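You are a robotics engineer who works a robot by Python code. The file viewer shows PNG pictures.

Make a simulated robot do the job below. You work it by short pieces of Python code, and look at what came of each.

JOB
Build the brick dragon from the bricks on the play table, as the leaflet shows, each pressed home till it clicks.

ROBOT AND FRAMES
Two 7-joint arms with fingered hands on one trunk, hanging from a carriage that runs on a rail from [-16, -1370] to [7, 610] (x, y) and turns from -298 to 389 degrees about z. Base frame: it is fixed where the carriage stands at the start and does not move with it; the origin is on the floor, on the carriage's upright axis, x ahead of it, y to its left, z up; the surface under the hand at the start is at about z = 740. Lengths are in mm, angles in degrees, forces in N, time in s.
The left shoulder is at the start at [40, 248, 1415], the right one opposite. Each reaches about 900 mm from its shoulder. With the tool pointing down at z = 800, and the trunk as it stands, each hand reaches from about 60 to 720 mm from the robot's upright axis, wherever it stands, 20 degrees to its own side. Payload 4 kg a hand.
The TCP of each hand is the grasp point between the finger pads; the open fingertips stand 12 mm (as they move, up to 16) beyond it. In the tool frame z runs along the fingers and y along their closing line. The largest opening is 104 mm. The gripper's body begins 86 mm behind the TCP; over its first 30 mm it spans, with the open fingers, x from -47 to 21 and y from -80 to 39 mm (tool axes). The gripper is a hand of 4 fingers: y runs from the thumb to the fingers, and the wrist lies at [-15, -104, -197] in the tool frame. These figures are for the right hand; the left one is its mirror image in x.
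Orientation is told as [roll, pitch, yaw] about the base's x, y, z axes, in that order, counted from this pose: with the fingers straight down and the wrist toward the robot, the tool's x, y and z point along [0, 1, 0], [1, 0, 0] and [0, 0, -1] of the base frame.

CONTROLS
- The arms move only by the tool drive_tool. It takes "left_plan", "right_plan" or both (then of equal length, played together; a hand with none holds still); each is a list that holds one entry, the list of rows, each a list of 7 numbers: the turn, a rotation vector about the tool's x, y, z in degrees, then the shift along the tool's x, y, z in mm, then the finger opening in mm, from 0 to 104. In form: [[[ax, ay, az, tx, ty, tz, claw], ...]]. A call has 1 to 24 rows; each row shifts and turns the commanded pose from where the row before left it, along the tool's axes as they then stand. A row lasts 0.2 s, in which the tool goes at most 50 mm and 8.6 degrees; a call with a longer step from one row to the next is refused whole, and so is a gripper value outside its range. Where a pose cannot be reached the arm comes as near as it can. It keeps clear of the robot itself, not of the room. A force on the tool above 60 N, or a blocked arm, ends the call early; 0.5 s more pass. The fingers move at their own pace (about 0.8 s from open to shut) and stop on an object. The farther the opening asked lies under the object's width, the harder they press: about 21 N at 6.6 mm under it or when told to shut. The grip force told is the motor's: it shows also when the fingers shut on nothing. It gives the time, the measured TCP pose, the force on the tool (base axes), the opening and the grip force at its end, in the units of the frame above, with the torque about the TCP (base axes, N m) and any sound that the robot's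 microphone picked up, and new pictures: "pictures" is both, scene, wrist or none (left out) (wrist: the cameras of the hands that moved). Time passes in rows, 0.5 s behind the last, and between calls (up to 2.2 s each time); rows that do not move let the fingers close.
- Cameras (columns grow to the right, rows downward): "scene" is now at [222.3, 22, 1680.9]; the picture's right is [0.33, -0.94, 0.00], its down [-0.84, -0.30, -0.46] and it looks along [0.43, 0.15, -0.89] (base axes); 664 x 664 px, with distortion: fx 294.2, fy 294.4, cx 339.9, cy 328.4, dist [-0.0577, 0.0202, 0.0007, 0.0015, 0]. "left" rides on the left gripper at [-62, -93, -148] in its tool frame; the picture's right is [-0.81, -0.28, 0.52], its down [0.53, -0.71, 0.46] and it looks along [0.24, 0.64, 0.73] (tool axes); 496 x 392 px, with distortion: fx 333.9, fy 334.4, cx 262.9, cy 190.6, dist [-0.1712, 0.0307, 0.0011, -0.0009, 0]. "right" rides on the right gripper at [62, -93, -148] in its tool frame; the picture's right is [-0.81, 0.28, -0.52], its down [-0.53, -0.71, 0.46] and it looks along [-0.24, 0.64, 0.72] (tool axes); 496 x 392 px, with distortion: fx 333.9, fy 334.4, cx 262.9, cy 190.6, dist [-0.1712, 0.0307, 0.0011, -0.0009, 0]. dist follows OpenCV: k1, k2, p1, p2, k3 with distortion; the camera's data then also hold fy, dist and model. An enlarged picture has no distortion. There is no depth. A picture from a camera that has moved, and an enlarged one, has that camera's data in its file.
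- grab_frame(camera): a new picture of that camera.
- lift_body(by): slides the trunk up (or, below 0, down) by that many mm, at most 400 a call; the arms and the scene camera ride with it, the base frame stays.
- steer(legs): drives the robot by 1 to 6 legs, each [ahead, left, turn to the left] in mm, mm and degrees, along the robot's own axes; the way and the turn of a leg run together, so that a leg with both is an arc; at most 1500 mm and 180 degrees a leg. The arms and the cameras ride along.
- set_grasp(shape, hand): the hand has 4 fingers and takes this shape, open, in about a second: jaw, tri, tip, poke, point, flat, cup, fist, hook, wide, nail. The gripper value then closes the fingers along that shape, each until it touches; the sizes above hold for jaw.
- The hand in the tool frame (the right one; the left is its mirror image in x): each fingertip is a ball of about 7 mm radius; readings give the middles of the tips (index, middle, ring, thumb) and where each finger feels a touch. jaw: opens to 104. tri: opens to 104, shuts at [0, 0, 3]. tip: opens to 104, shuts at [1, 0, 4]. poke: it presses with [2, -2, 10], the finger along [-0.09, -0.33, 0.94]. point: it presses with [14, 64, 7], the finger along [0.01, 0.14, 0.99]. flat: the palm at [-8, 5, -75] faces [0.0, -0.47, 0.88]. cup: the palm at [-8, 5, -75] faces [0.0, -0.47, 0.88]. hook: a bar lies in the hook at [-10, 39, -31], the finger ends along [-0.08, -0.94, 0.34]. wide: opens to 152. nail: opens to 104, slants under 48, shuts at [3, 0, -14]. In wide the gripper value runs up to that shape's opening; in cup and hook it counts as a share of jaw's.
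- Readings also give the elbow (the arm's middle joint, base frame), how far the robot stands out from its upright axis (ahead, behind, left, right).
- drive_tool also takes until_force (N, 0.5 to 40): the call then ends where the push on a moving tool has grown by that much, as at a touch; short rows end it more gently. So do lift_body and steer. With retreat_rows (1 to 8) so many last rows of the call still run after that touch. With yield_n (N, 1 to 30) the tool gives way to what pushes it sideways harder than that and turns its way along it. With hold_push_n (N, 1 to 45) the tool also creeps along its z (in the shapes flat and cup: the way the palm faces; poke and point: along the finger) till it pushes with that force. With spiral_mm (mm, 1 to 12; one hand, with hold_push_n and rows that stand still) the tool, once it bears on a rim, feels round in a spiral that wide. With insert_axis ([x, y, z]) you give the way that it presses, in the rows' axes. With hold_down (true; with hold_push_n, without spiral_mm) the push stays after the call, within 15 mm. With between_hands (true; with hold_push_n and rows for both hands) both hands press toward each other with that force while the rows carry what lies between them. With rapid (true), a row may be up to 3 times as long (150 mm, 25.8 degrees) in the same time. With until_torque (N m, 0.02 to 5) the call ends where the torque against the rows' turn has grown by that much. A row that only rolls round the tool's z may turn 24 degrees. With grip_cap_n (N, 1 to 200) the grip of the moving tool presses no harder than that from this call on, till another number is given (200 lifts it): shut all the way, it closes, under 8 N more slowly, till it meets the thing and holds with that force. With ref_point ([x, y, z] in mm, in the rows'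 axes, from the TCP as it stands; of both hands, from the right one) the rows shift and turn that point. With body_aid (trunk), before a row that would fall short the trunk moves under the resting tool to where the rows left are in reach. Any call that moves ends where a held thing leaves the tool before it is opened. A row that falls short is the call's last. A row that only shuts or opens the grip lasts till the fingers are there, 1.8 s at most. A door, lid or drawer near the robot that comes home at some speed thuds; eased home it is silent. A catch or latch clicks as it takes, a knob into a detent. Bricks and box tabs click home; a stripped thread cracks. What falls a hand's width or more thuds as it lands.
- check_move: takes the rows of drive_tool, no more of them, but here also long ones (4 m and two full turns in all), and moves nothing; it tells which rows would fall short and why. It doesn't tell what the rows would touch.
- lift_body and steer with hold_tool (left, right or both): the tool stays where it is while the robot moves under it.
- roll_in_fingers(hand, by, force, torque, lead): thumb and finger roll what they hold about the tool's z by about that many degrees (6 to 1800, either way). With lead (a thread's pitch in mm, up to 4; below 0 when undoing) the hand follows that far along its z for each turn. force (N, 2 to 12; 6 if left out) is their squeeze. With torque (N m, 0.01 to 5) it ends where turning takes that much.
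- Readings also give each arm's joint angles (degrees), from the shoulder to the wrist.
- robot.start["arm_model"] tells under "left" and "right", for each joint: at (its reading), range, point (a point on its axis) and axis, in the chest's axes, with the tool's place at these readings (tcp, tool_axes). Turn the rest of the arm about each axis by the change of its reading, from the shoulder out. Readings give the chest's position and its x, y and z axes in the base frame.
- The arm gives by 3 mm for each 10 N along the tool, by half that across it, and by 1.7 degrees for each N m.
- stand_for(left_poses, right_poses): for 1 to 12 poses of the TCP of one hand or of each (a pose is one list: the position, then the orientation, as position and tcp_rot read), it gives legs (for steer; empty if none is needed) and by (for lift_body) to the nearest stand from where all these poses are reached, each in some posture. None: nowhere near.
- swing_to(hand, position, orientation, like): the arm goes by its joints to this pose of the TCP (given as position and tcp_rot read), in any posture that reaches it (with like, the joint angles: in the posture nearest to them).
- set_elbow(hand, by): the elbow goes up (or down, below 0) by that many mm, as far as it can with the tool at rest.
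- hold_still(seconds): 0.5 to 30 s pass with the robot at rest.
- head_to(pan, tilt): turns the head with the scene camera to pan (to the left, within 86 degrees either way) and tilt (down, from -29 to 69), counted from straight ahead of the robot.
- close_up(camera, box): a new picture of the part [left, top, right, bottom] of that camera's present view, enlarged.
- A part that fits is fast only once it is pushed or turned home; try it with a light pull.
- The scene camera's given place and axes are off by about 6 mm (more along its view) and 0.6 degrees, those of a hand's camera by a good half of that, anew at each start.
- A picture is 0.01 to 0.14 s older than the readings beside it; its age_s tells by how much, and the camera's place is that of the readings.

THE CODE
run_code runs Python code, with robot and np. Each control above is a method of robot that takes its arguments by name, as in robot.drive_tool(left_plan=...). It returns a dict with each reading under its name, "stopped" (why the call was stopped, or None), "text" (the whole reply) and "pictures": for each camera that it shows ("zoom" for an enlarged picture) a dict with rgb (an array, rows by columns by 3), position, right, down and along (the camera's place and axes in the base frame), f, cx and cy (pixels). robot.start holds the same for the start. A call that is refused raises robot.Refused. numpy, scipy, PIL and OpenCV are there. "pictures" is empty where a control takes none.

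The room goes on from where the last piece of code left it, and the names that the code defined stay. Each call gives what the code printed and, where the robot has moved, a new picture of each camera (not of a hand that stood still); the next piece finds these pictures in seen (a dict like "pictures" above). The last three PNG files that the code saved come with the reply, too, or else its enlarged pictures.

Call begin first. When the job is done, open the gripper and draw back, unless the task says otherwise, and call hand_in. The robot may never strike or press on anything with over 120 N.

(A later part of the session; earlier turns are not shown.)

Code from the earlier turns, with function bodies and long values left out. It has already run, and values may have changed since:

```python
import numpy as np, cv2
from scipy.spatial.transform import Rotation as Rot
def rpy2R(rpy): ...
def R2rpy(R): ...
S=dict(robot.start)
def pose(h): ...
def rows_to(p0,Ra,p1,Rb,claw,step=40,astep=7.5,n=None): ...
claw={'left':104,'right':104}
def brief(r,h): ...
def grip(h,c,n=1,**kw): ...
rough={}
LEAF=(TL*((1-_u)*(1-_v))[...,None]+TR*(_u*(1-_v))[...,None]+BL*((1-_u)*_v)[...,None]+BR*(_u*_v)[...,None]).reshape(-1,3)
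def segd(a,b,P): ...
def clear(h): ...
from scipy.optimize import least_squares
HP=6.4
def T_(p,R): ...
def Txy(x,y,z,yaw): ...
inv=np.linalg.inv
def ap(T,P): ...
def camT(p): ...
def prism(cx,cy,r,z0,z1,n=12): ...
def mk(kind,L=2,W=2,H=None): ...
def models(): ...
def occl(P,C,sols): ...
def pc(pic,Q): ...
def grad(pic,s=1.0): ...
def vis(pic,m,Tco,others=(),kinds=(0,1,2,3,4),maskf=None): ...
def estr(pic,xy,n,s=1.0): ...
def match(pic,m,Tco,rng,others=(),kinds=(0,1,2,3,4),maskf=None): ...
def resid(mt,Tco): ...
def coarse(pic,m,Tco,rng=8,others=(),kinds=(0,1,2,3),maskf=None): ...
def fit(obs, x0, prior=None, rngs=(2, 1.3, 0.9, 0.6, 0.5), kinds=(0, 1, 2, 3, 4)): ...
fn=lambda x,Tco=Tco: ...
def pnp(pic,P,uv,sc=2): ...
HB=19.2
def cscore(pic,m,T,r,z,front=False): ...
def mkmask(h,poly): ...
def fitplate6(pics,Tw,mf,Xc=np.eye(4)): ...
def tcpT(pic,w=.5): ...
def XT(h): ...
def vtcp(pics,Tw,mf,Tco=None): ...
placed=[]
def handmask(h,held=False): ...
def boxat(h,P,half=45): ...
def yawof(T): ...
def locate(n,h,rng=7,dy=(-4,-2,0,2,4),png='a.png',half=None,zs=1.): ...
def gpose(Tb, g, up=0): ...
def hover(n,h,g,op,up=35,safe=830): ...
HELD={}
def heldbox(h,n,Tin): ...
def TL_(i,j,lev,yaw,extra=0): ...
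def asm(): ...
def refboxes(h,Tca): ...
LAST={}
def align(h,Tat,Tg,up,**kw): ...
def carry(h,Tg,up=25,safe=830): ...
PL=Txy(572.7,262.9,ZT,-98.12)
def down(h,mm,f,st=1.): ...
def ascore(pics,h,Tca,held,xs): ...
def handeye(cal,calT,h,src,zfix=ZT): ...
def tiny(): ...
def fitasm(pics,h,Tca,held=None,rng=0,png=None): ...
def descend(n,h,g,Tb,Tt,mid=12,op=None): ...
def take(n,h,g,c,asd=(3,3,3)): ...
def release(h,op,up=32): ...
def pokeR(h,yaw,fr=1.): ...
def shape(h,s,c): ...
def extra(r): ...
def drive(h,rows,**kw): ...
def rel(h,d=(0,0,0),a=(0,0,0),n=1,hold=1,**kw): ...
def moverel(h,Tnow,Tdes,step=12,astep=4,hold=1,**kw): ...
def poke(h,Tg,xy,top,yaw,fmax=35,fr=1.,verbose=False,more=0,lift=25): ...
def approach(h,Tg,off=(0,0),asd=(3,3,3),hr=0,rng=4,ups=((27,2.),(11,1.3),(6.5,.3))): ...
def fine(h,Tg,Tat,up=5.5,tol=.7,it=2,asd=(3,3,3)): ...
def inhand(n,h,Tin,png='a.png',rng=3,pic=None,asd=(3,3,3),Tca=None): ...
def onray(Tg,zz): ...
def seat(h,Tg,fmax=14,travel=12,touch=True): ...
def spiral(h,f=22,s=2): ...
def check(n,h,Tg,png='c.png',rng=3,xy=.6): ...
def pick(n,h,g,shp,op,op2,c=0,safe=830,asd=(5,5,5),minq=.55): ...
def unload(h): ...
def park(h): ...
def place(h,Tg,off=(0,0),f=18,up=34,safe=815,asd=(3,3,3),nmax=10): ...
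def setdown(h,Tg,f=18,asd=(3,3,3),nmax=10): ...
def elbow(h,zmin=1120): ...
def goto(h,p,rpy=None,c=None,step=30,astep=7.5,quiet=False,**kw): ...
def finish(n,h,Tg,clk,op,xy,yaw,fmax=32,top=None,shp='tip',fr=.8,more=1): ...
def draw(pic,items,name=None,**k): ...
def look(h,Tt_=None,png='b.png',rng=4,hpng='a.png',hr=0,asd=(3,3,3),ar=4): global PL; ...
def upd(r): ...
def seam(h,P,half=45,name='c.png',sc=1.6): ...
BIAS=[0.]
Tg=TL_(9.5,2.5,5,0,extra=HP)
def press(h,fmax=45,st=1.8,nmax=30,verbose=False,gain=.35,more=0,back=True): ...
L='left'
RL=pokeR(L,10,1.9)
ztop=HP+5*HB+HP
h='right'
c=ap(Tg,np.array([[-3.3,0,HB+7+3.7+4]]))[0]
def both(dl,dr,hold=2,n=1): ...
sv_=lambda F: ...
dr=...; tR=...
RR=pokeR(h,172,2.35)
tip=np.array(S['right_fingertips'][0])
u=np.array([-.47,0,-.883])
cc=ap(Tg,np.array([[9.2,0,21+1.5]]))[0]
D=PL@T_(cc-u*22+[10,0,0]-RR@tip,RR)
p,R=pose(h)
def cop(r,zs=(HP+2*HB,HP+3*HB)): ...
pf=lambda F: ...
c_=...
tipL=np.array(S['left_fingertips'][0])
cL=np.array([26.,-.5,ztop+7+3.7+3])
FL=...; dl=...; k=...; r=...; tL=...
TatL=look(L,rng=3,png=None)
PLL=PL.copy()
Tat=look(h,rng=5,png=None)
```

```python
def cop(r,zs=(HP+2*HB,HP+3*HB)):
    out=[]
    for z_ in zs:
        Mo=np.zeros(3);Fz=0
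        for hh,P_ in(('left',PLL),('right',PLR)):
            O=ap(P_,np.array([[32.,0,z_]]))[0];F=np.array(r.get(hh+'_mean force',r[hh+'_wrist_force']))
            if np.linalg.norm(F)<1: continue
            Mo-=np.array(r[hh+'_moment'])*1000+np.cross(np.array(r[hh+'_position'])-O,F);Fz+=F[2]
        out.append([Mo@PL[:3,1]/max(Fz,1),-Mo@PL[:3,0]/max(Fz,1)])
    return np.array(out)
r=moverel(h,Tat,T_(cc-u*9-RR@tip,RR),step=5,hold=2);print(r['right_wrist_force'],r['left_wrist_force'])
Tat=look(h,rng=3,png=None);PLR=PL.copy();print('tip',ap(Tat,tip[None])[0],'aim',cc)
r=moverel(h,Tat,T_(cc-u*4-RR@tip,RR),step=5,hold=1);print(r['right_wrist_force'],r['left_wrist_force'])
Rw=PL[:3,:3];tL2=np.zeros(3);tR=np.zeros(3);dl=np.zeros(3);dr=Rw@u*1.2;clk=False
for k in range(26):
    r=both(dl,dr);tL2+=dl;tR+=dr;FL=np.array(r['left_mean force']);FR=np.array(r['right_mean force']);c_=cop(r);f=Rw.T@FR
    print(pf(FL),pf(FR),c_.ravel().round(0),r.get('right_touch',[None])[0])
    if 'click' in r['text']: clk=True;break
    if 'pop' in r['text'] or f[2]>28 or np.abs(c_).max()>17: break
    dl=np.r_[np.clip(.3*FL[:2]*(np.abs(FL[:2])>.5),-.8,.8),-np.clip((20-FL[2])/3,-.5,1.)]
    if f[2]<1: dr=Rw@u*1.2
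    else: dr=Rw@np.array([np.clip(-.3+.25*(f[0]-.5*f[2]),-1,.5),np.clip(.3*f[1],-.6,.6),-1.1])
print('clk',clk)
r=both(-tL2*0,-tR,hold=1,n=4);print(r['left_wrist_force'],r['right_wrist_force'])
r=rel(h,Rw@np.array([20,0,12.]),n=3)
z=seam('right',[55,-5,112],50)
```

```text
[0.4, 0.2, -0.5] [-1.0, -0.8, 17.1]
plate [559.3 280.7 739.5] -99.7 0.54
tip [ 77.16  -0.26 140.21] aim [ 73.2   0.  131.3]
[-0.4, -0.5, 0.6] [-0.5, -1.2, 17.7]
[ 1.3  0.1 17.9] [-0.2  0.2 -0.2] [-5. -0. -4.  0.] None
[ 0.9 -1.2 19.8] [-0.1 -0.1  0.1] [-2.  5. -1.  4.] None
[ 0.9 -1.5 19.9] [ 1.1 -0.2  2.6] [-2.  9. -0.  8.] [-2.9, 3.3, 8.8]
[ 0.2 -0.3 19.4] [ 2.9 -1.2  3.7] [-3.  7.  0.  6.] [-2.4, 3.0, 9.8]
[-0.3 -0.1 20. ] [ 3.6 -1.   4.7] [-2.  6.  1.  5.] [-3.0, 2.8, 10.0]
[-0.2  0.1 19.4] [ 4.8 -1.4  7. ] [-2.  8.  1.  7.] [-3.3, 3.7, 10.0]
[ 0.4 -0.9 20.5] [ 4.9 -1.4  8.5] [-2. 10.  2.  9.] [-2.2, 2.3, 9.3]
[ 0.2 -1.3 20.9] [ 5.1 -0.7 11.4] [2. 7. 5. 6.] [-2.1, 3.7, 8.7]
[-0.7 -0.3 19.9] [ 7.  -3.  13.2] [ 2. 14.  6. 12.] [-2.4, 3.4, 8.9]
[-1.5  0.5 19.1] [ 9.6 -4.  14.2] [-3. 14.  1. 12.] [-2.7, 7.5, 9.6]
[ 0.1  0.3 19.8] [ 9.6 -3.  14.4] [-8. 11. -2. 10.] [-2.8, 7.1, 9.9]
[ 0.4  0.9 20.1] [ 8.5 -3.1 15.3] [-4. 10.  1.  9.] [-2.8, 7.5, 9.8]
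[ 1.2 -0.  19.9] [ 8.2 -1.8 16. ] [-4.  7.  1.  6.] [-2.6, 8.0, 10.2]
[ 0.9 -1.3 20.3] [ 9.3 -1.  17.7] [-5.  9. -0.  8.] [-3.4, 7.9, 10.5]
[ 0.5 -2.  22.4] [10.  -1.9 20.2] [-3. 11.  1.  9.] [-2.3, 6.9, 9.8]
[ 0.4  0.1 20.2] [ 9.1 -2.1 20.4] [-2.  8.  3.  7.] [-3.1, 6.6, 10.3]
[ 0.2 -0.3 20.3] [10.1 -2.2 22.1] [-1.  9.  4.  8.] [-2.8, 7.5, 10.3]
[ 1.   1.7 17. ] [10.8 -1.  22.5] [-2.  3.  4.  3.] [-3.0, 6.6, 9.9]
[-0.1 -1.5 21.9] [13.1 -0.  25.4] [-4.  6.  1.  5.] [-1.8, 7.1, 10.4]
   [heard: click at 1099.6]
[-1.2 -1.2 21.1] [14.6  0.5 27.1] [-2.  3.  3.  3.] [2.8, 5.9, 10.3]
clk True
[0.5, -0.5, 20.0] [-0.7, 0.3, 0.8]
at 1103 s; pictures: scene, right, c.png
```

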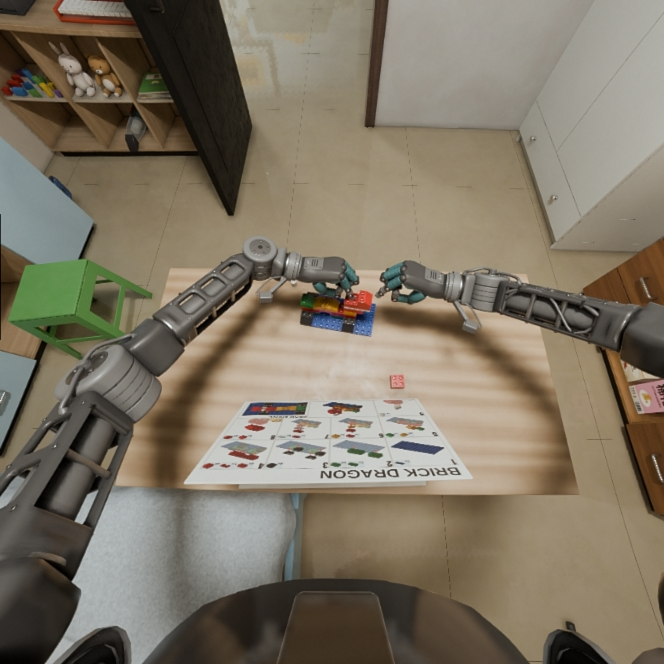

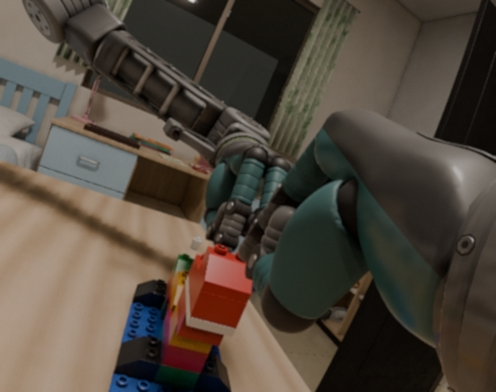

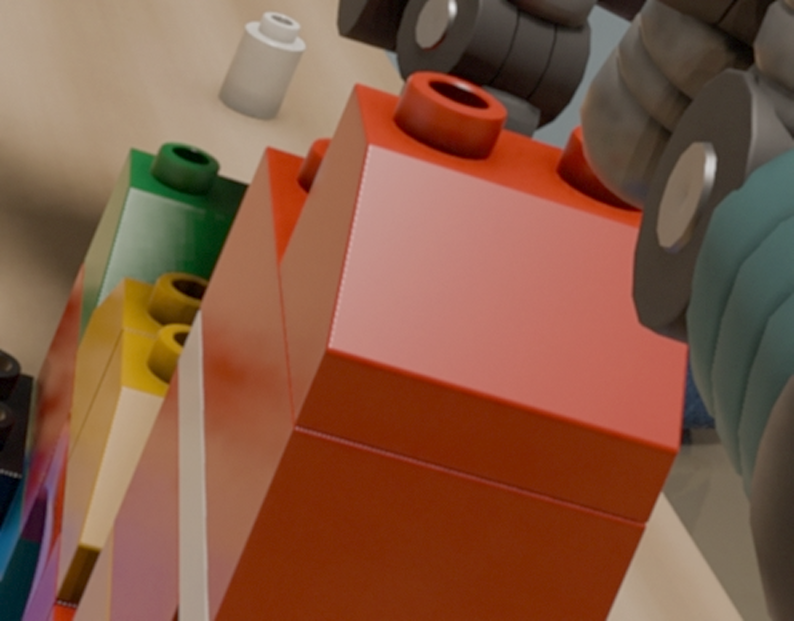

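```python
placed.append(('rs',Tg));tiny()
def easeoff(h,st=2.,ff=(0,0)):
    for k in range(20):
        F=np.array(S[h+'_wrist_force'])
        if F[2]<1.5: break
        r=rel(h,np.r_[np.clip(.3*F[:2]*(np.abs(F[:2])>.6),-1,1)+np.array(ff),st],hold=1)
easeoff(L,ff=(.4,-.3));r=rel(L,(0,0,16),n=3);r=rel(L,(0,30,30),n=3)
goto(L,[500,480,930],[0,0,-40]);shape(L,'tip',40);park(L)
r=rel(h,(0,-25,25),n=2);goto(h,[470,80,900],[0,0,80]);elbow(h)
shape(h,'tri',46);r=drive(h,[[0,0,0,0,0,0,claw[h]]],grip_cap_n=19)
rough['r22b'][0]+=5;rough['r22b'][1]-=3
Tin=pick('r22b',h,(0,0,17.,180),'tri',46,44,c=20,safe=830,asd=(3,3,3))
goto(h,[430,100,860],quiet=True)
```

```text
left at [502.9, 483.6, 929.5] [-0.2, 0.0, -40.1] [254, 279, 256, 238, [199.0, 809.0, 1211.0]]
left at [477.3, 616.0, 901.5] [0.0, -0.1, -29.9] [261, 289, 241, 220, [107.0, 844.0, 1215.0]]
right at [470.5, 81.6, 899.1] [0.1, -0.2, 79.6] [266, 323, 207, 232, [254.0, -205.0, 1311.0]]
right at [376.2, 131.5, 792.7] [0.0, 0.1, 90.1] [262, 195, 72, 106, [252.0, -219.0, 1194.0]]
r22b at [374.24 134.36 737.06 -89.  ] {'n': 335, 'nv': 356, 'inl': 0.81, 'med': 0.085, 'sd': [0.11, 0.2, 0.4, 0.17]}
r22b at [373.97 133.85 737.51 -88.97] {'n': 310, 'nv': 334, 'inl': 0.81, 'med': 0.07, 'sd': [0.11, 0.22, 0.39, 0.17]}
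right pos [373.0, 134.8, 754.3] rot [0.1, -0.1, 91.1] F [-0.1, -0.3, 0.8] w 44.0 gf 0.0 stop None t 1130.9
{'upper': 257, 'fore': 174, 'hand': 51, 'cam': 87, 'elbow': [258.0, -207.0, 1174.0]} None
w 28.2 gf 19.1 [[9.0, 16.2, 4.0], [-7.8, 16.6, 3.4], None, [0.2, -14.9, 2.6]]
w 28.0 gf 18.9 []
hand [-0.6  2.2 15.6] [  -0.5   -0.8 -179.4] 0.86
at 1135 s; pictures: scene, right, left, t.png
```

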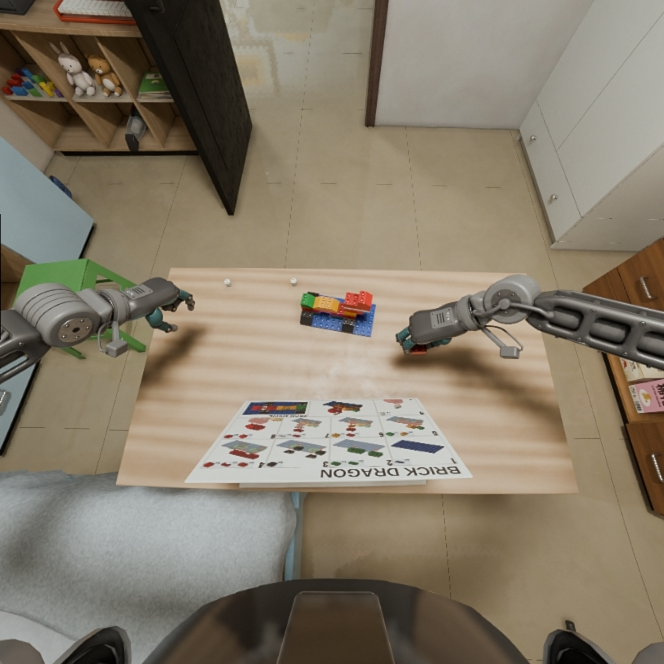

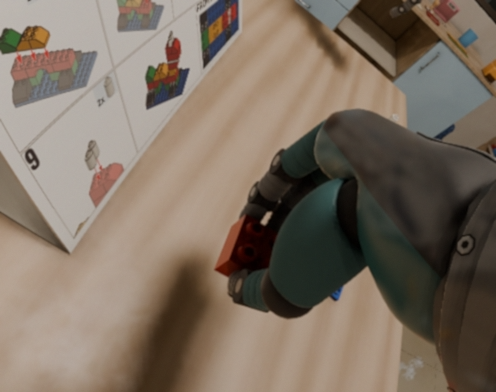

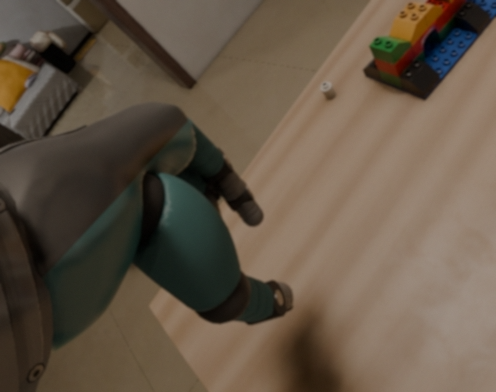

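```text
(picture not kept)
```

```python
Tg=TL_(7.5,2.5,5,-90,extra=HP);BIAS[0]=1e-3
goto(h,[450,120,915],[0,0,30],quiet=True)
clk=place(h,Tg,off=(-1,0),safe=920,f=16,up=36,nmax=11)
inhand('r22b',h,HELD[h][1],png='c.png',rng=0,Tca=LAST['Tca']);
```

```text
hand [-0.5  2.8 16.1] [ -0.2  -0.2 179.3] 0.86
Traceback (most recent call last):
  File "code58", line 4, in place
    carry(h,Tg,up=up,safe=safe);Tat=approach(h,Tg,off=off,hr=2,asd=asd);Tat=fine(h,Tg,Tat,asd=asd,tol=.7,it=3)
    ~~~~~^^^^^^^^^^^^^^^^^^^^^^
  File "code23", line 45, in carry
    goto(h,[D[0,3],D[1,3],zs],D[:3,:3],quiet=True);goto(h,D[:3,3],D[:3,:3],step=15)
    ~~~~^^^^^^^^^^^^^^^^^^^^^^^^^^^^^^^^^^^^^^^^^^
  File "code62", line 9, in goto
    r=drive(h,c_,**kw);cl=clear(h)
  File "code46", line 8, in drive
    if 'out of reach' in r['text']: raise Exception(str(extra(r)))
                                    ^^^^^^^^^^^^^^^^^^^^^^^^^^^^^^
Exception: ['right hand out of reach, approached as far as the arm can: row 1 (row 1: joint 5, 7 at its end (1 is at the shoulder); short by 11.0 mm and 3.0 degrees)']
at 1141 s; pictures: scene, right, 2018_zoom.png
```

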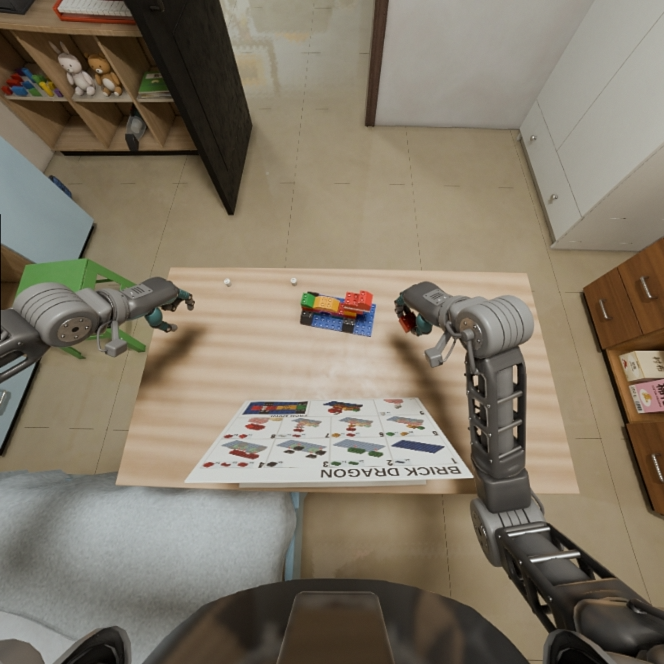

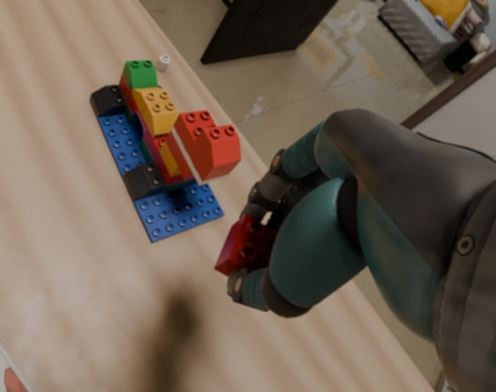

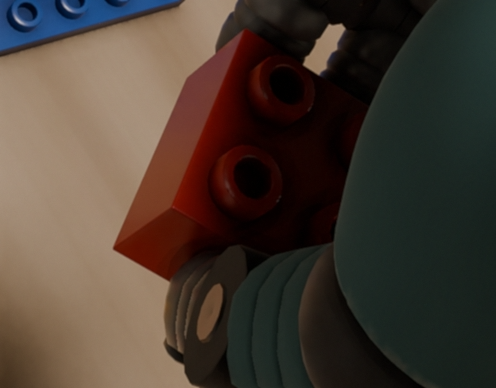

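```python
print(S['right_position'],S['right_tcp_rot'],S['right_joint angles'],clear('right'),S['right_gripper_width'],S["right joints allow a turn about the tool's z of"])
am=robot.start['arm_model']['right']
def fk(q,h='right'):
    a=robot.start['arm_model'][h];T=np.eye(4);pts=[]
    for k in range(7):
        p=np.array(a['point'][k]);pts.append(ap(T,p[None])[0]);Rk=Rot.from_rotvec(np.array(a['axis'][k])*np.radians(q[k]-a['at'][k])).as_matrix();T=T@T_(p-Rk@p,Rk)
    Tt=T@T_(a['tcp'],np.array(a['tool_axes']).T);C=T_(S['chest position'],np.array(S['chest axes']).T)
    return C@Tt,ap(C,np.array(pts))
T,pts=fk(S['right_joint angles']);print(T[:3,3],R2rpy(T[:3,:3]));print(pts)
def ik(p,R,q0,ez,h='right'):
    rg=np.array(robot.start['arm_model'][h]['range'])
    def f(q):
        T,pts=fk(q,h);return np.r_[T[:3,3]-p,5*np.degrees(Rot.from_matrix(T[:3,:3]@R.T).as_rotvec()),.1*(pts[3][2]-ez),.01*(q-q0)]
    s=least_squares(f,np.clip(q0,rg[:,0]+1,rg[:,1]-1),bounds=(rg[:,0],rg[:,1]));return s.x,s.cost
for P_,yw in (([470,-100,960],30),([470,-100,960],70),([470,-150,960],90)):
    q,c=ik(np.array(P_,float),rpy2R([0,0,yw]),np.array([70,50,-110,100,20,-50,90.]),1230);print(P_,yw,q,c,fk(q)[1][3])
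```

```text
[462.2, 130.5, 916.1] [0.2, -0.2, 26.4] [4.0, 7.3, -10.4, 127.5, -163.7, 92.9, 172.5] {'upper': 121, 'fore': 67, 'hand': 209, 'cam': 190, 'elbow': [95.0, -9.0, 913.0]} 27.4 [0.0, -360.0]
[462.97 129.89 914.73] [ 0.09 -0.18 26.41]
[[  43.7    99.7  1230.08]
 [  43.7    27.9  1230.12]
 [  50.38   15.52 1133.79]
 [  96.27   -7.99  910.44]
 [ 199.39   16.96  959.07]
 [ 375.67   69.45 1111.66]
 [ 405.38   84.31 1067.86]]
[470, -100, 960] 30 [ 65.2   91.28 -77.33 118.21  86.94 -42.1   -3.66] 0.8728686854706434 [  67.18 -297.2  1226.82]
[470, -100, 960] 70 [  97.43   82.79 -109.1   102.48  121.7   -57.45  -63.36] 1.7904662018665924 [ 114.   -290.39 1229.25]
[470, -150, 960] 90 [  95.39   77.9  -107.42   88.13  -50.43   74.43   90.46] 1.100833004073452 [ 140.87 -283.24 1230.16]
at 1141 s; pictures: none, as the robot has not moved
```

```python
tiny()
for k in range(4):
    r=rel(h,(0,-30,8),(0,0,6),n=1,hold=1);print(r['right_joint angles'],clear(h))
r=upd(robot.set_elbow(hand=h,by=200));print(r['right_joint angles'],clear(h),r['right_gripper_width'])
goto(h,[470,-110,980],[0,0,65]);print(S['right_joint angles'])
if S['right_elbow'][2]<1180: r=upd(robot.set_elbow(hand=h,by=1220-S['right_elbow'][2]));print(r['right_joint angles'],clear(h))
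```

```text
[4.9, 12.1, -5.5, 127.5, -153.3, 94.1, 167.0] {'upper': 134, 'fore': 101, 'hand': 212, 'cam': 191, 'elbow': [101.0, -39.0, 919.0]}
[6.0, 15.2, -0.1, 126.2, -144.1, 96.1, 160.1] {'upper': 140, 'fore': 124, 'hand': 217, 'cam': 198, 'elbow': [107.0, -53.0, 921.0]}
[7.3, 18.2, 4.5, 123.7, -135.8, 98.2, 153.2] {'upper': 151, 'fore': 151, 'hand': 225, 'cam': 211, 'elbow': [114.0, -75.0, 932.0]}
[9.1, 21.3, 8.3, 120.5, -128.2, 100.9, 146.7] {'upper': 159, 'fore': 174, 'hand': 237, 'cam': 234, 'elbow': [121.0, -93.0, 938.0]}
[23.5, 72.4, -31.5, 120.4, -98.6, 55.9, 165.7] {'upper': 268, 'fore': 304, 'hand': 237, 'cam': 234, 'elbow': [113.0, -276.0, 1141.0]} 26.5
right at [471.1, -110.4, 981.3] [0.3, -0.2, 65.3] [271, 390, 318, 352, [97.0, -285.0, 1179.0]]
[22.7, 79.3, -24.2, 103.2, -70.6, 67.3, 126.5]
[55.7, 84.4, -61.9, 103.4, -64.2, 61.2, 123.9] {'upper': 271, 'fore': 400, 'hand': 317, 'cam': 350, 'elbow': [99.0, -291.0, 1213.0]}
at 1150 s; pictures: scene, right, t.png
```

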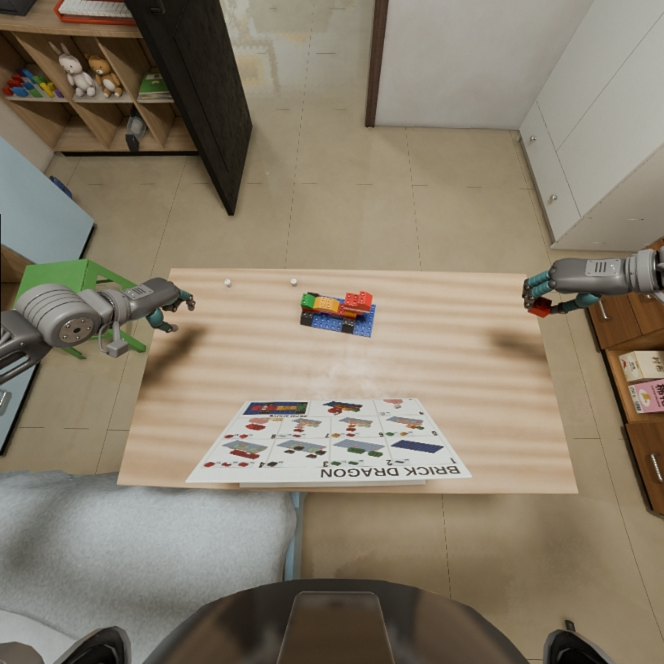

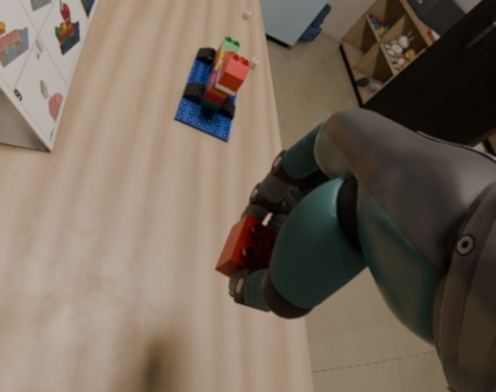

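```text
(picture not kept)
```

```python
q0=np.array(S['right_joint angles']);Pg=np.array([480,-100,980.]);q1,c=ik(Pg,rpy2R([0,0,20]),np.array([65,85,-77,118,87,-42,-4.]),1200);print(q1,c)
ok=True
for t in np.linspace(0,1,9):
    T,pts=fk(q0+(q1-q0)*t);cam=ap(T,np.array([[62,-93,-148.]]))[0];d=min(segd(pts[3],pts[5],LEAF),segd(pts[5],T[:3,3],LEAF),segd(pts[5],cam,LEAF))
    print(T[:3,3].round(),round(d),round(np.linalg.norm(T[:3,3]-[555,220,850])));ok&=d>150 and T[2,3]>880
if ok:
    r=upd(robot.swing_to(hand=h,position=Pg.tolist(),orientation=[0,0,20],like=q1.tolist()));brief(r,h);print(r['right_joint angles'],clear(h),extra(r))
    Tin=inhand('r22b',h,HELD[h][1],png=None,rng=3)
tiny()
```

```text
[ 138.52   91.58 -147.    120.23   76.77  -46.9    13.1 ] 2.8458478917146786
[ 472. -108.  980.] 317 363
[ 506.  -55. 1026.] 334 330
[ 541.  -31. 1075.] 335 338
[ 574.  -36. 1113.] 336 368
[ 598.  -63. 1127.] 340 398
[ 605.  -96. 1111.] 341 413
[ 588. -119. 1070.] 333 406
[ 545. -121. 1021.] 314 382
[ 480. -100.  980.] 287 354
Traceback (most recent call last):
  File "code95", line 8, in <module>
    r=upd(robot.swing_to(hand=h,position=Pg.tolist(),orientation=[0,0,20],like=q1.tolist()));brief(r,h);print(r['right_joint angles'],clear(h),extra(r))
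          ~~~~~~~~~~~~~~^^^^^^^^^^^^^^^^^^^^^^^^^^^^^^^^^^^^^^^^^^^^^^^^^^^^^^^^^^^^^^^^^^^
Refused: it found no way there; nothing moved
at 1150 s; pictures: scene
```

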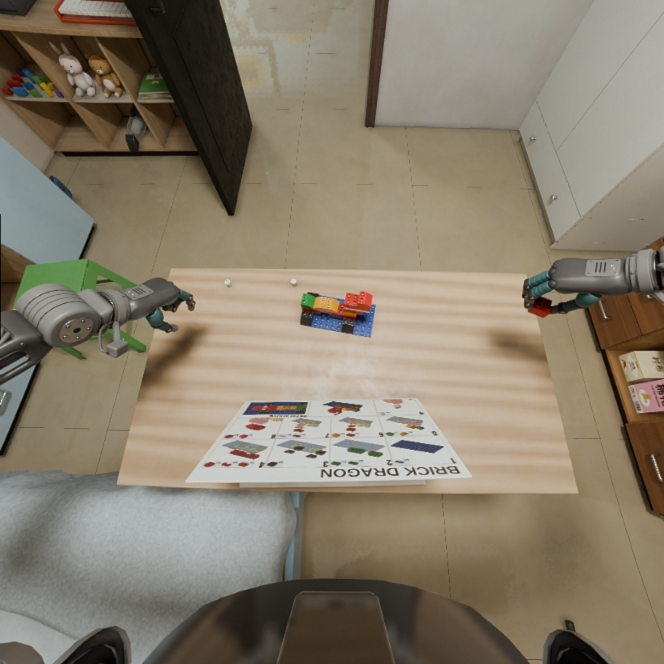

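```python
q1=np.array([62,88,-72,114,80,-45,8.])
for t in (.25,.5,.75,1.):
    q=q0+(q1-q0)*t;T,pts=fk(q);cam=ap(T,np.array([[62,-93,-148.]]))[0];d=min(segd(pts[3],pts[5],LEAF),segd(pts[5],T[:3,3],LEAF),segd(pts[5],cam,LEAF));print(T[:3,3].round(),R2rpy(T[:3,:3]).round(),round(d));assert d>150 and T[2,3]>900
    r=upd(robot.swing_to(hand=h,position=T[:3,3].tolist(),orientation=R2rpy(T[:3,:3]).tolist(),like=q.tolist()));print('  ',r['right_joint angles'],r['right_gripper_width'],extra(r))
Tin=inhand('r22b',h,HELD[h][1],png=None,rng=3);tiny()
```

```text
[ 545.  -35. 1070.] [-13. -34.  65.] 337
   [50.1, 84.9, -56.6, 106.1, -29.9, 35.0, 96.4] 27.0 []
[ 609.  -73. 1114.] [-16. -47.  43.] 346
   [46.9, 85.7, -54.5, 108.6, 3.1, 8.2, 69.9] 26.9 []
[ 604. -131. 1054.] [ -8. -31.  19.] 345
Traceback (most recent call last):
  File "code96", line 5, in <module>
    r=upd(robot.swing_to(hand=h,position=T[:3,3].tolist(),orientation=R2rpy(T[:3,:3]).tolist(),like=q.tolist()));print('  ',r['right_joint angles'],r['right_gripper_width'],extra(r))
          ~~~~~~~~~~~~~~^^^^^^^^^^^^^^^^^^^^^^^^^^^^^^^^^^^^^^^^^^^^^^^^^^^^^^^^^^^^^^^^^^^^^^^^^^^^^^^^^^^^^^^
Refused: it found no way there; nothing moved
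at 1153 s; pictures: scene, right
```

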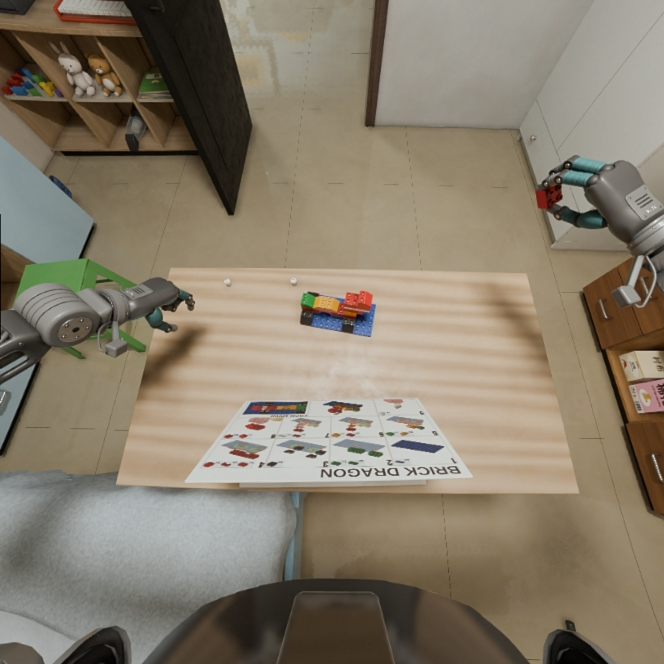

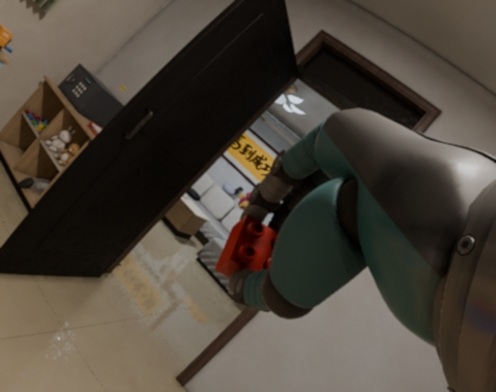

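```python
q=np.array(S['right_joint angles']);rows=[];Tp_,_=fk(q)
for k in range(7):
    q=q+np.array([0,0,0,0,2,-6,-2.]);T,pts=fk(q);rows+=rows_to(Tp_[:3,3],Tp_[:3,:3],T[:3,3],T[:3,:3],claw[h],n=1);Tp_=T
print(T[:3,3],R2rpy(T[:3,:3]),robot.check_move(right_plan=[rows])['text'])
r=drive(h,rows+[[0,0,0,0,0,0,claw[h]]]);print(r['right_joint angles'],clear(h))
if r['right_joint angles'][5]<-10:
    goto(h,[520,-40,960],[0,0,5],step=20,astep=6);print(S['right_joint angles'],S['right_gripper_width'])
    Tin=inhand('r22b',h,HELD[h][1],png=None,rng=3)
tiny()
```

```text
[ 622.93 -222.63 1068.79] [-21.31 -32.79   7.28] every row is in reach
right fingertips at the last pose, as now bent (base frame): [[642.0, -214.0, 1073.0], [640.0, -231.0, 1078.0], [582.0, -227.0, 1124.0], [606.0, -225.0, 1055.0]]
[56.2, 86.3, -64.4, 108.7, 17.2, -33.4, 56.8] {'upper': 271, 'fore': 389, 'hand': 413, 'cam': 381, 'elbow': [92.0, -296.0, 1218.0]}
right at [523.1, -38.0, 958.9] [0.1, -0.3, 4.5] [271, 316, 309, 283, [144.0, -280.0, 1188.0]]
[59.5, 75.5, -69.3, 119.6, 52.8, -58.0, 47.2] 26.5
hand [-1.2  2.8 16.3] [   0.5   -0.8 -179.2] 0.88
at 1159 s; pictures: scene, right, t.png
```

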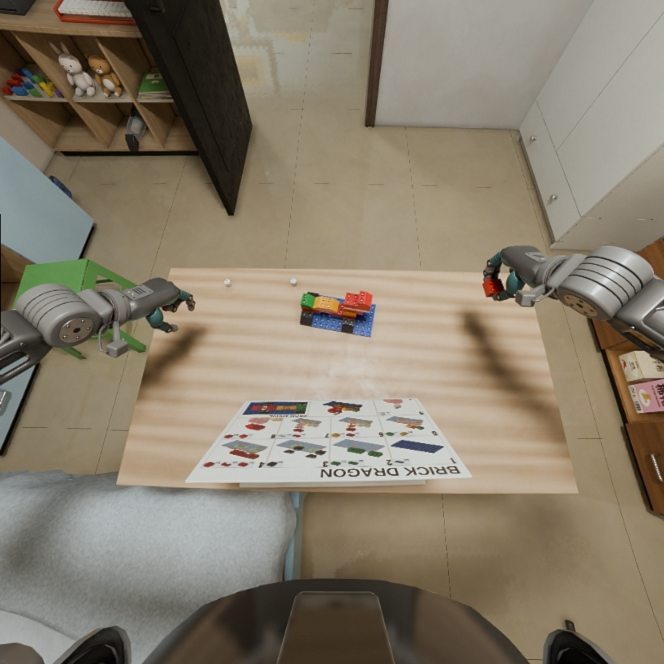

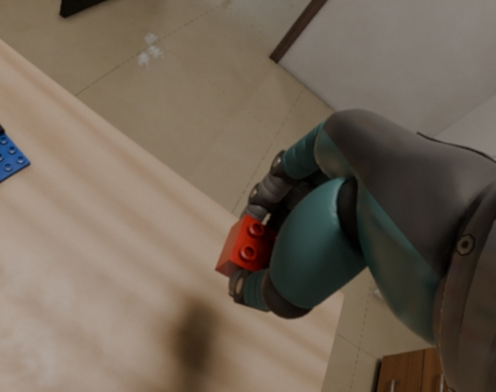

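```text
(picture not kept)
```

```python
def goto(h,p,rpy=None,c=None,step=25,astep=6,quiet=False,**kw):
    p0,Ra=pose(h)
    Rb=Ra if rpy is None else (rpy2R(rpy) if np.ndim(rpy)==1 else rpy)
    if c is not None: claw[h]=c
    rows=rows_to(p0,Ra,np.array(p,float),Rb,claw[h],step,astep)
    ch=[rows[i:i+3] for i in range(0,len(rows),3)];ch[-1]=ch[-1]+[[0,0,0,0,0,0,claw[h]]]*2
    for c_ in ch:
        r=drive(h,c_,**kw);cl=clear(h)
        if r['stopped']: brief(r,h);raise Exception('stopped: '+r['stopped'])
        if min(cl['upper'],cl['fore'])<135 or cl['elbow'][2]<1040: raise Exception('near leaflet %s %s'%(cl,r[h+'_joint angles']))
    if not quiet: print(h,'at',r[h+'_position'],r[h+'_tcp_rot'],list(cl.values()))
    if np.linalg.norm(pose(h)[0]-p)>11: raise Exception('fell short: %s'%extra(r))
    return r
clk=place(h,Tg,off=(-1,0),safe=925,f=16,up=36,nmax=11)
inhand('r22b',h,HELD[h][1],png='c.png',rng=0,Tca=LAST['Tca']);
```

```text
hand [-1.2  2.9 16.5] [   0.5   -0.8 -179.2] 0.86
right at [550.4, 250.3, 900.1] [0.8, -1.2, -10.4] [193, 216, 278, 283, [318.0, -79.0, 1089.0]]
plate [557.6 279.1 738.1] -100.6 0.68 | hand [-1.2  2.6 16.1] [  0.3  -1.  179. ] 0.84 | vs seat [-0.7 -2.9 37.2 -0.1  0.  -0.7]
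plate [556.7 279.3 738. ] -100.6 0.69 | hand [-1.1  2.4 16. ] [  0.2  -1.1 179.2] 0.86 | vs seat [ 1.2 -2.5 26.8 -0.1 -0.1 -0.1]
plate [557.5 279.7 738.3] -100.6 0.71 | hand [-1.5  2.4 15.9] [  -0.3   -1.5 -178.5] 0.88 | vs seat [ 0.9 -1.  10.5 -0.7 -0.4  2.3]
plate [557.8 277.8 738.8] -100.5 0.71 | hand [-1.   2.2 16. ] [  -0.6   -1.  -179.3] 0.84 | vs seat [ 0.3  0.4  6.  -0.   0.3 -0.6]
touch [549.5, 248.8, 866.8] True False
   [heard: click at 1174.7]
press [(2, 1.2, -0.7), (4, 1.0, 0.7), (6, 0.1, 0.2), (5, -0.4, 0.4), (9, 0.0, -0.2), (10, -0.5, -0.9), (10, 1.0, -2.2), (11, 2.7, -2.1), (12, 0.0, -1.3)] moved [ -1.68  -1.06 -10.8 ] [[8.3, 17.0, 4.0], [-9.1, 17.4, 3.6], None, [0.1, -15.3, 3.6]]
plate [558.2 278.1 739.3] -101.1 0.71 | hand [-0.7  1.8 15.5] [  -1.    -1.9 -179.9] 0.87 | vs seat [ 0.6 -0.2  0.  -0.5 -0.7 -0.6]
CLICK
at 1176 s; pictures: scene, right, c.png
```

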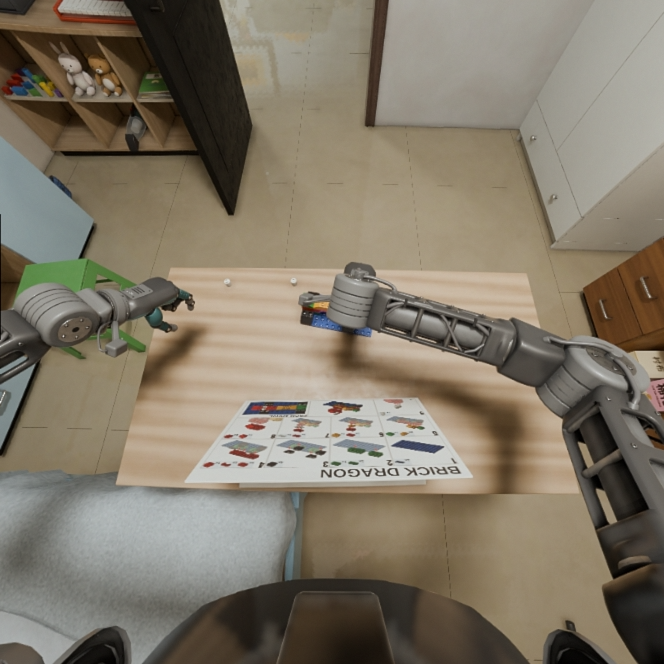

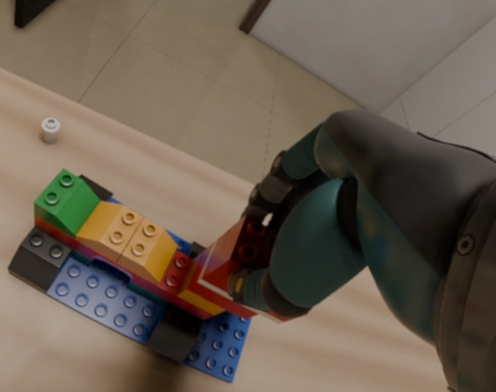

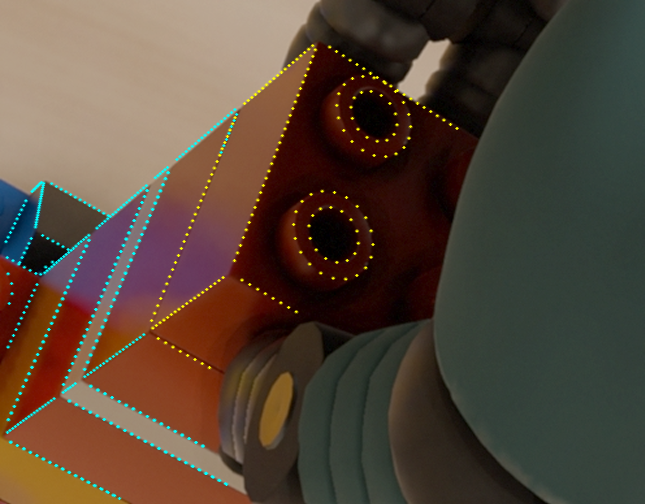

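```python
clk=finish('r22b',h,Tg,clk,44,(0,0),130)
elbow(h);p=pose(h)[0];goto(h,[p[0],p[1],930],quiet=True);goto(h,[500,-60,930],[0,0,10])
h='left';print(S['left_joint angles']);r=drive(h,[[0,0,0,0,0,0,claw[h]]],grip_cap_n=9)
rough['wB'][2]=-40;rough['wA'][2]=-40;rough['wB'][0]-=3;rough['wA'][0]-=3
g=(0,0,18.3,0)
hover('wB',h,g,34,safe=850)
Tb,Tt,info=locate('wB',h,dy=(0,),png='c.png',half=42,zs=.5);print(S['left_fingertips'],S['left_joint angles'])
```

```text
released 44.4 [0.6, 0.2, 0.0] None []
[]plate [558.9 279.5 738.1] -101.1 0.67
r22b vs seat [ 0.2  0.3 -0.5  0.  -0.4 -0.3] 0.78
r22b CLICKED
right at [503.6, -61.7, 929.3] [0.1, -0.5, 9.8] [273, 315, 292, 259, [122.0, -288.0, 1221.0]]
[79.9, 84.0, -101.6, 116.6, 74.3, -34.3, 7.5]
left at [653.6, 404.5, 793.3] [-0.1, 0.1, -40.1] [200, 252, 333, 296, [318.0, 666.0, 1131.0]]
wB at [650.95 404.86 739.41 -40.51] {'n': 110, 'nv': 115, 'inl': 0.86, 'med': 0.056, 'sd': [0.3, 0.08, 0.5, 3.47]}
[[0.0, 23.7, 4.4], [9.8, -4.2, -46.6], [25.8, -6.5, -55.1], [0.0, -25.2, 3.3]] [70.1, 31.2, -97.4, 68.0, 80.7, -30.5, -0.6]
at 1192 s; pictures: scene, right, left, c.png
```

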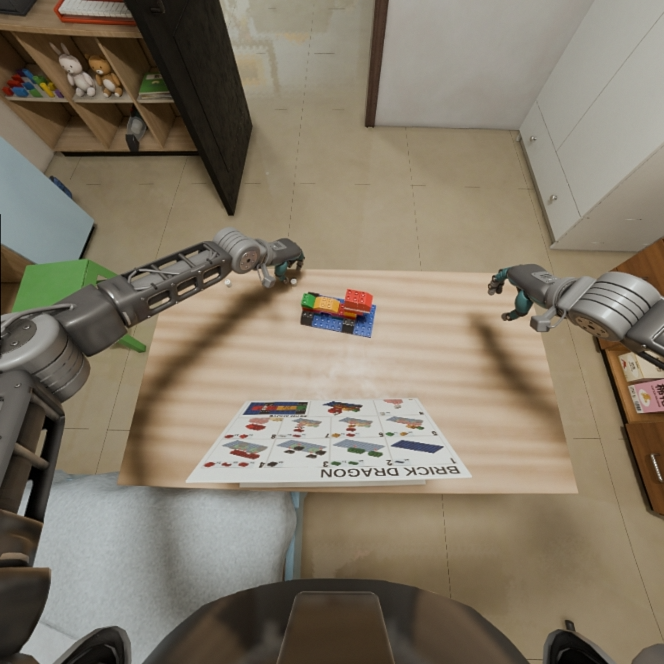

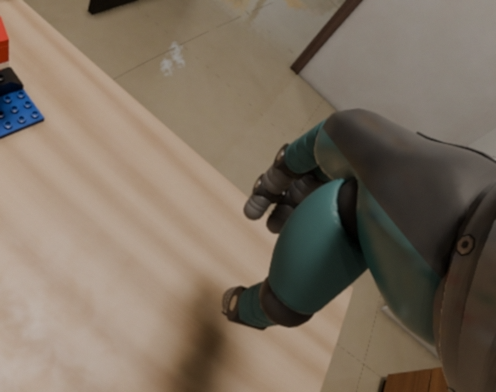

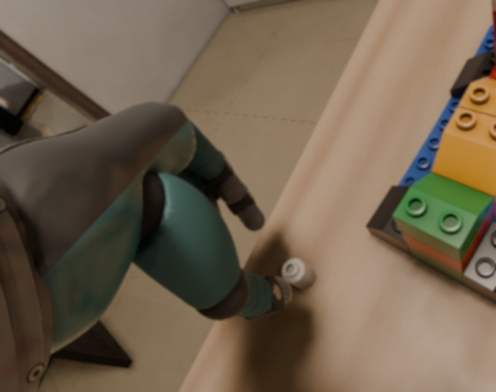

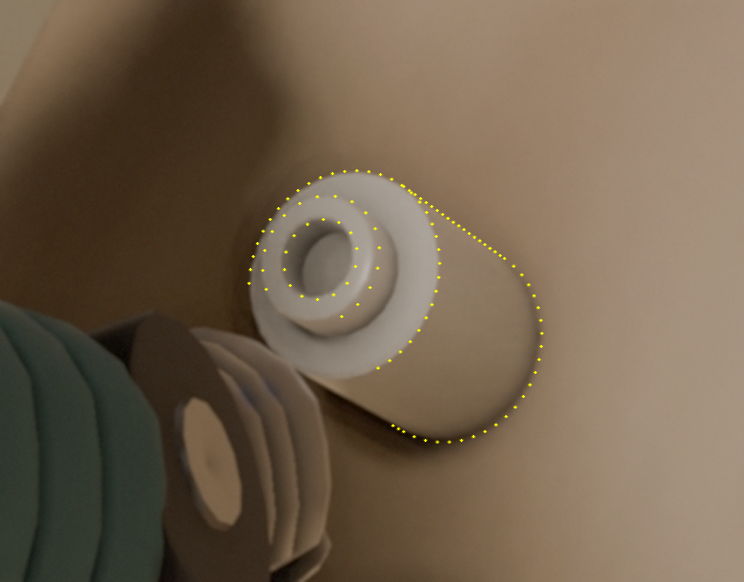

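```python
def pickround(n,h):
    g=(0,0,18.3,0);y0=rough[n][2]
    def loc(rng):
        rough[n][2]=y0;Tb,Tt,info=locate(n,h,rng=rng,dy=(0,),png=None,half=42,zs=.6);rough[n][2]=y0;assert info['inl']>.6
        return Txy(Tb[0,3],Tb[1,3],Tb[2,3],y0),Tt
    Tb,Tt=loc(5);moverel(h,Tt,gpose(Tb,g,18),hold=2)
    Tb,Tt=loc(3);r=moverel(h,Tt,gpose(Tb,g,0),step=4,hold=2);print(r[h+'_wrist_force'])
    for k in range(3):
        Tb,Tt=loc(3);e=(inv(Tt)@Tb)[:3,3];print('in tool',e)
        if abs(e[0])<.55 and abs(e[1])<.8: break
        moverel(h,Tt,Tt@T_([e[0]*.8,e[1]*.8,0],np.eye(3)),hold=1)
    r=grip(h,22,n=2);r=grip(h,4,n=3);print(r[h+'_gripper_width'],r[h+'_gripper_force'],r.get(h+'_touch'))
    r=rel(h,(0,0,8),n=2);Tin=inhand(n,h,inv(gpose(np.eye(4),g)),png=None,asd=(6,6,.01))
    r=rel(h,(0,0,22),n=3);print(r[h+'_gripper_width'],r[h+'_gripper_force'],r.get(h+'_touch'))
    return inhand(n,h,Tin,png='c.png',asd=(6,6,.01))
rough['wB'][2]=-40;Tin=pickround('wB',h)
```

```text
wB at [650.9  404.86 739.43 -41.82] {'n': 110, 'nv': 116, 'inl': 0.89, 'med': 0.048, 'sd': [0.36, 0.08, 0.59, 3.53]}
wB at [651.04 405.4  739.4  -32.81] {'n': 114, 'nv': 121, 'inl': 0.85, 'med': 0.053, 'sd': [0.41, 0.1, 0.59, 2.4]}
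[-0.3, -0.3, 0.1]
wB at [651.06 405.5  739.42 -35.01] {'n': 142, 'nv': 154, 'inl': 0.86, 'med': 0.042, 'sd': [0.45, 0.07, 0.58, 2.38]}
in tool [-0.23  0.22 17.57]
10.3 9.0 [[-0.2, 7.8, 3.9], None, None, [0.5, -7.3, 2.6]]
hand [-0.1  0.2 18.5] [-0.1  0.6 -0. ] 0.79
9.1 9.7 [[-1.0, 7.7, 3.8], None, None, [-1.5, -7.8, 3.2]]
hand [-0.1  0.2 18.6] [-0.2  1.  -0. ] 0.76
at 1199 s; pictures: scene, left, c.png
```

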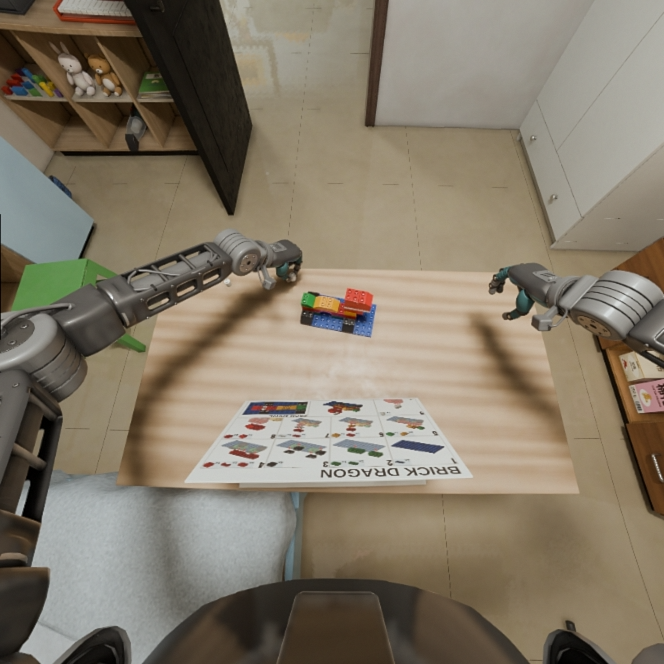

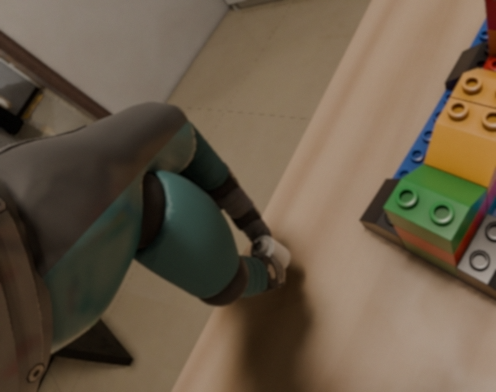

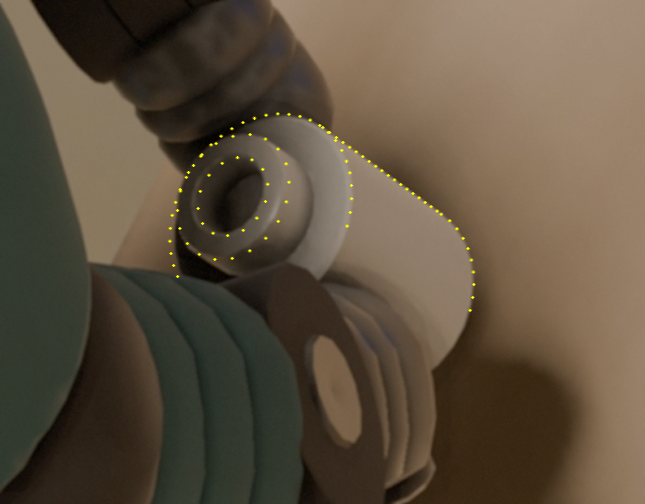

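```python
tiny();p=pose(h)[0];goto(h,[p[0]-30,p[1]+10,925],quiet=True);elbow(h)
Tg=TL_(8,3,6,8,extra=HP);asd=(5,5,.01)
inhand('wB',h,HELD[h][1],png=None,rng=2,asd=asd)
carry(h,Tg,up=28,safe=925);print(S['left_joint angles'])
Tat=approach(h,Tg,hr=2,asd=asd,rng=6);Tat=fine(h,Tg,Tat,asd=asd,tol=.6,it=4)
inhand('wB',h,HELD[h][1],png='c.png',rng=0,Tca=LAST['Tca'],asd=asd);
```

```text
hand [ 0.1  0.4 19. ] [-0.2  1.3 -0. ] 0.77
left at [558.1, 238.1, 914.1] [0.1, -1.4, -92.8] [204, 263, 292, 319, [348.0, 614.0, 1157.0]]
[76.3, 20.6, -88.7, 73.9, 107.1, -55.0, -49.7]
plate [555.9 277.  738.9] -101.8 0.52 | hand [ 0.   0.4 19.4] [-2.   2.3 -0. ] 0.76 | vs seat [-1.1  1.5 27.5 -1.4  0.7  1. ]
plate [554.8 278.1 739. ] -101.8 0.56 | hand [-0.8  0.7 20.2] [-2.7  2.8 -0. ] 0.88 | vs seat [-0.7 -2.5 11.6 -0.7  0.6 -0.1]
plate [556.8 276.8 738.4] -101.8 0.58 | hand [-0.7  0.8 20.6] [-2.9  3.3 -0.1] 0.83 | vs seat [ 0.7  0.1  6.2 -0.3  0.5 -0.1]
plate [556.2 276.8 738.3] -101.7 0.59 | hand [ 0.2  1.1 20.8] [-2.2  3.  -0.1] 0.87 | vs seat [-0.4  1.2  5.1  1.  -0.2 -0.1]
plate [555.8 276.8 738.5] -101.7 0.59 | hand [ 0.5  1.4 21.3] [-2.1  2.9 -0.1] 0.89 | vs seat [-0.2  0.9  4.1 -0.  -0.3 -0.1]
plate [556.7 277.1 738.7] -101.7 0.58 | hand [ 0.7  1.7 21.8] [-2.1  2.9 -0.1] 0.92 | vs seat [-0.  -0.2  3.7 -0.   0.1 -0.1]
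at 1209 s; pictures: scene, left, t.png, c.png
```

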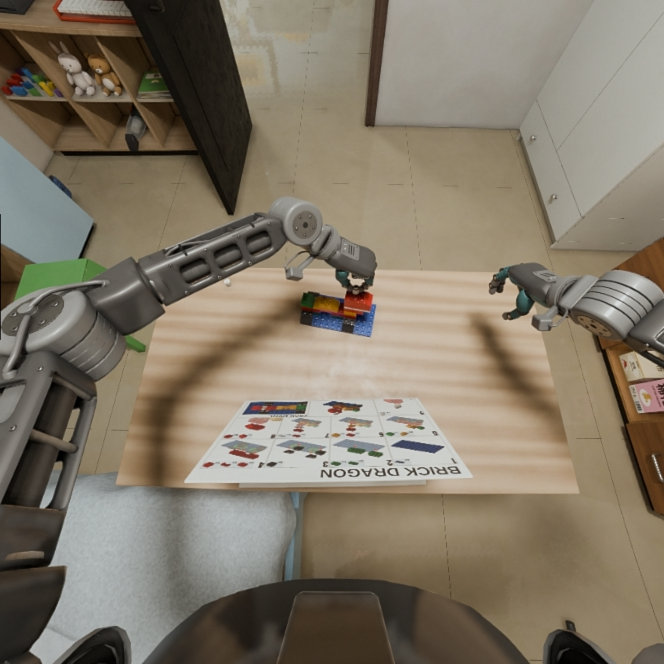

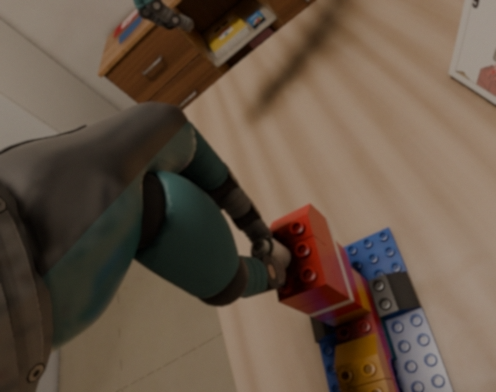

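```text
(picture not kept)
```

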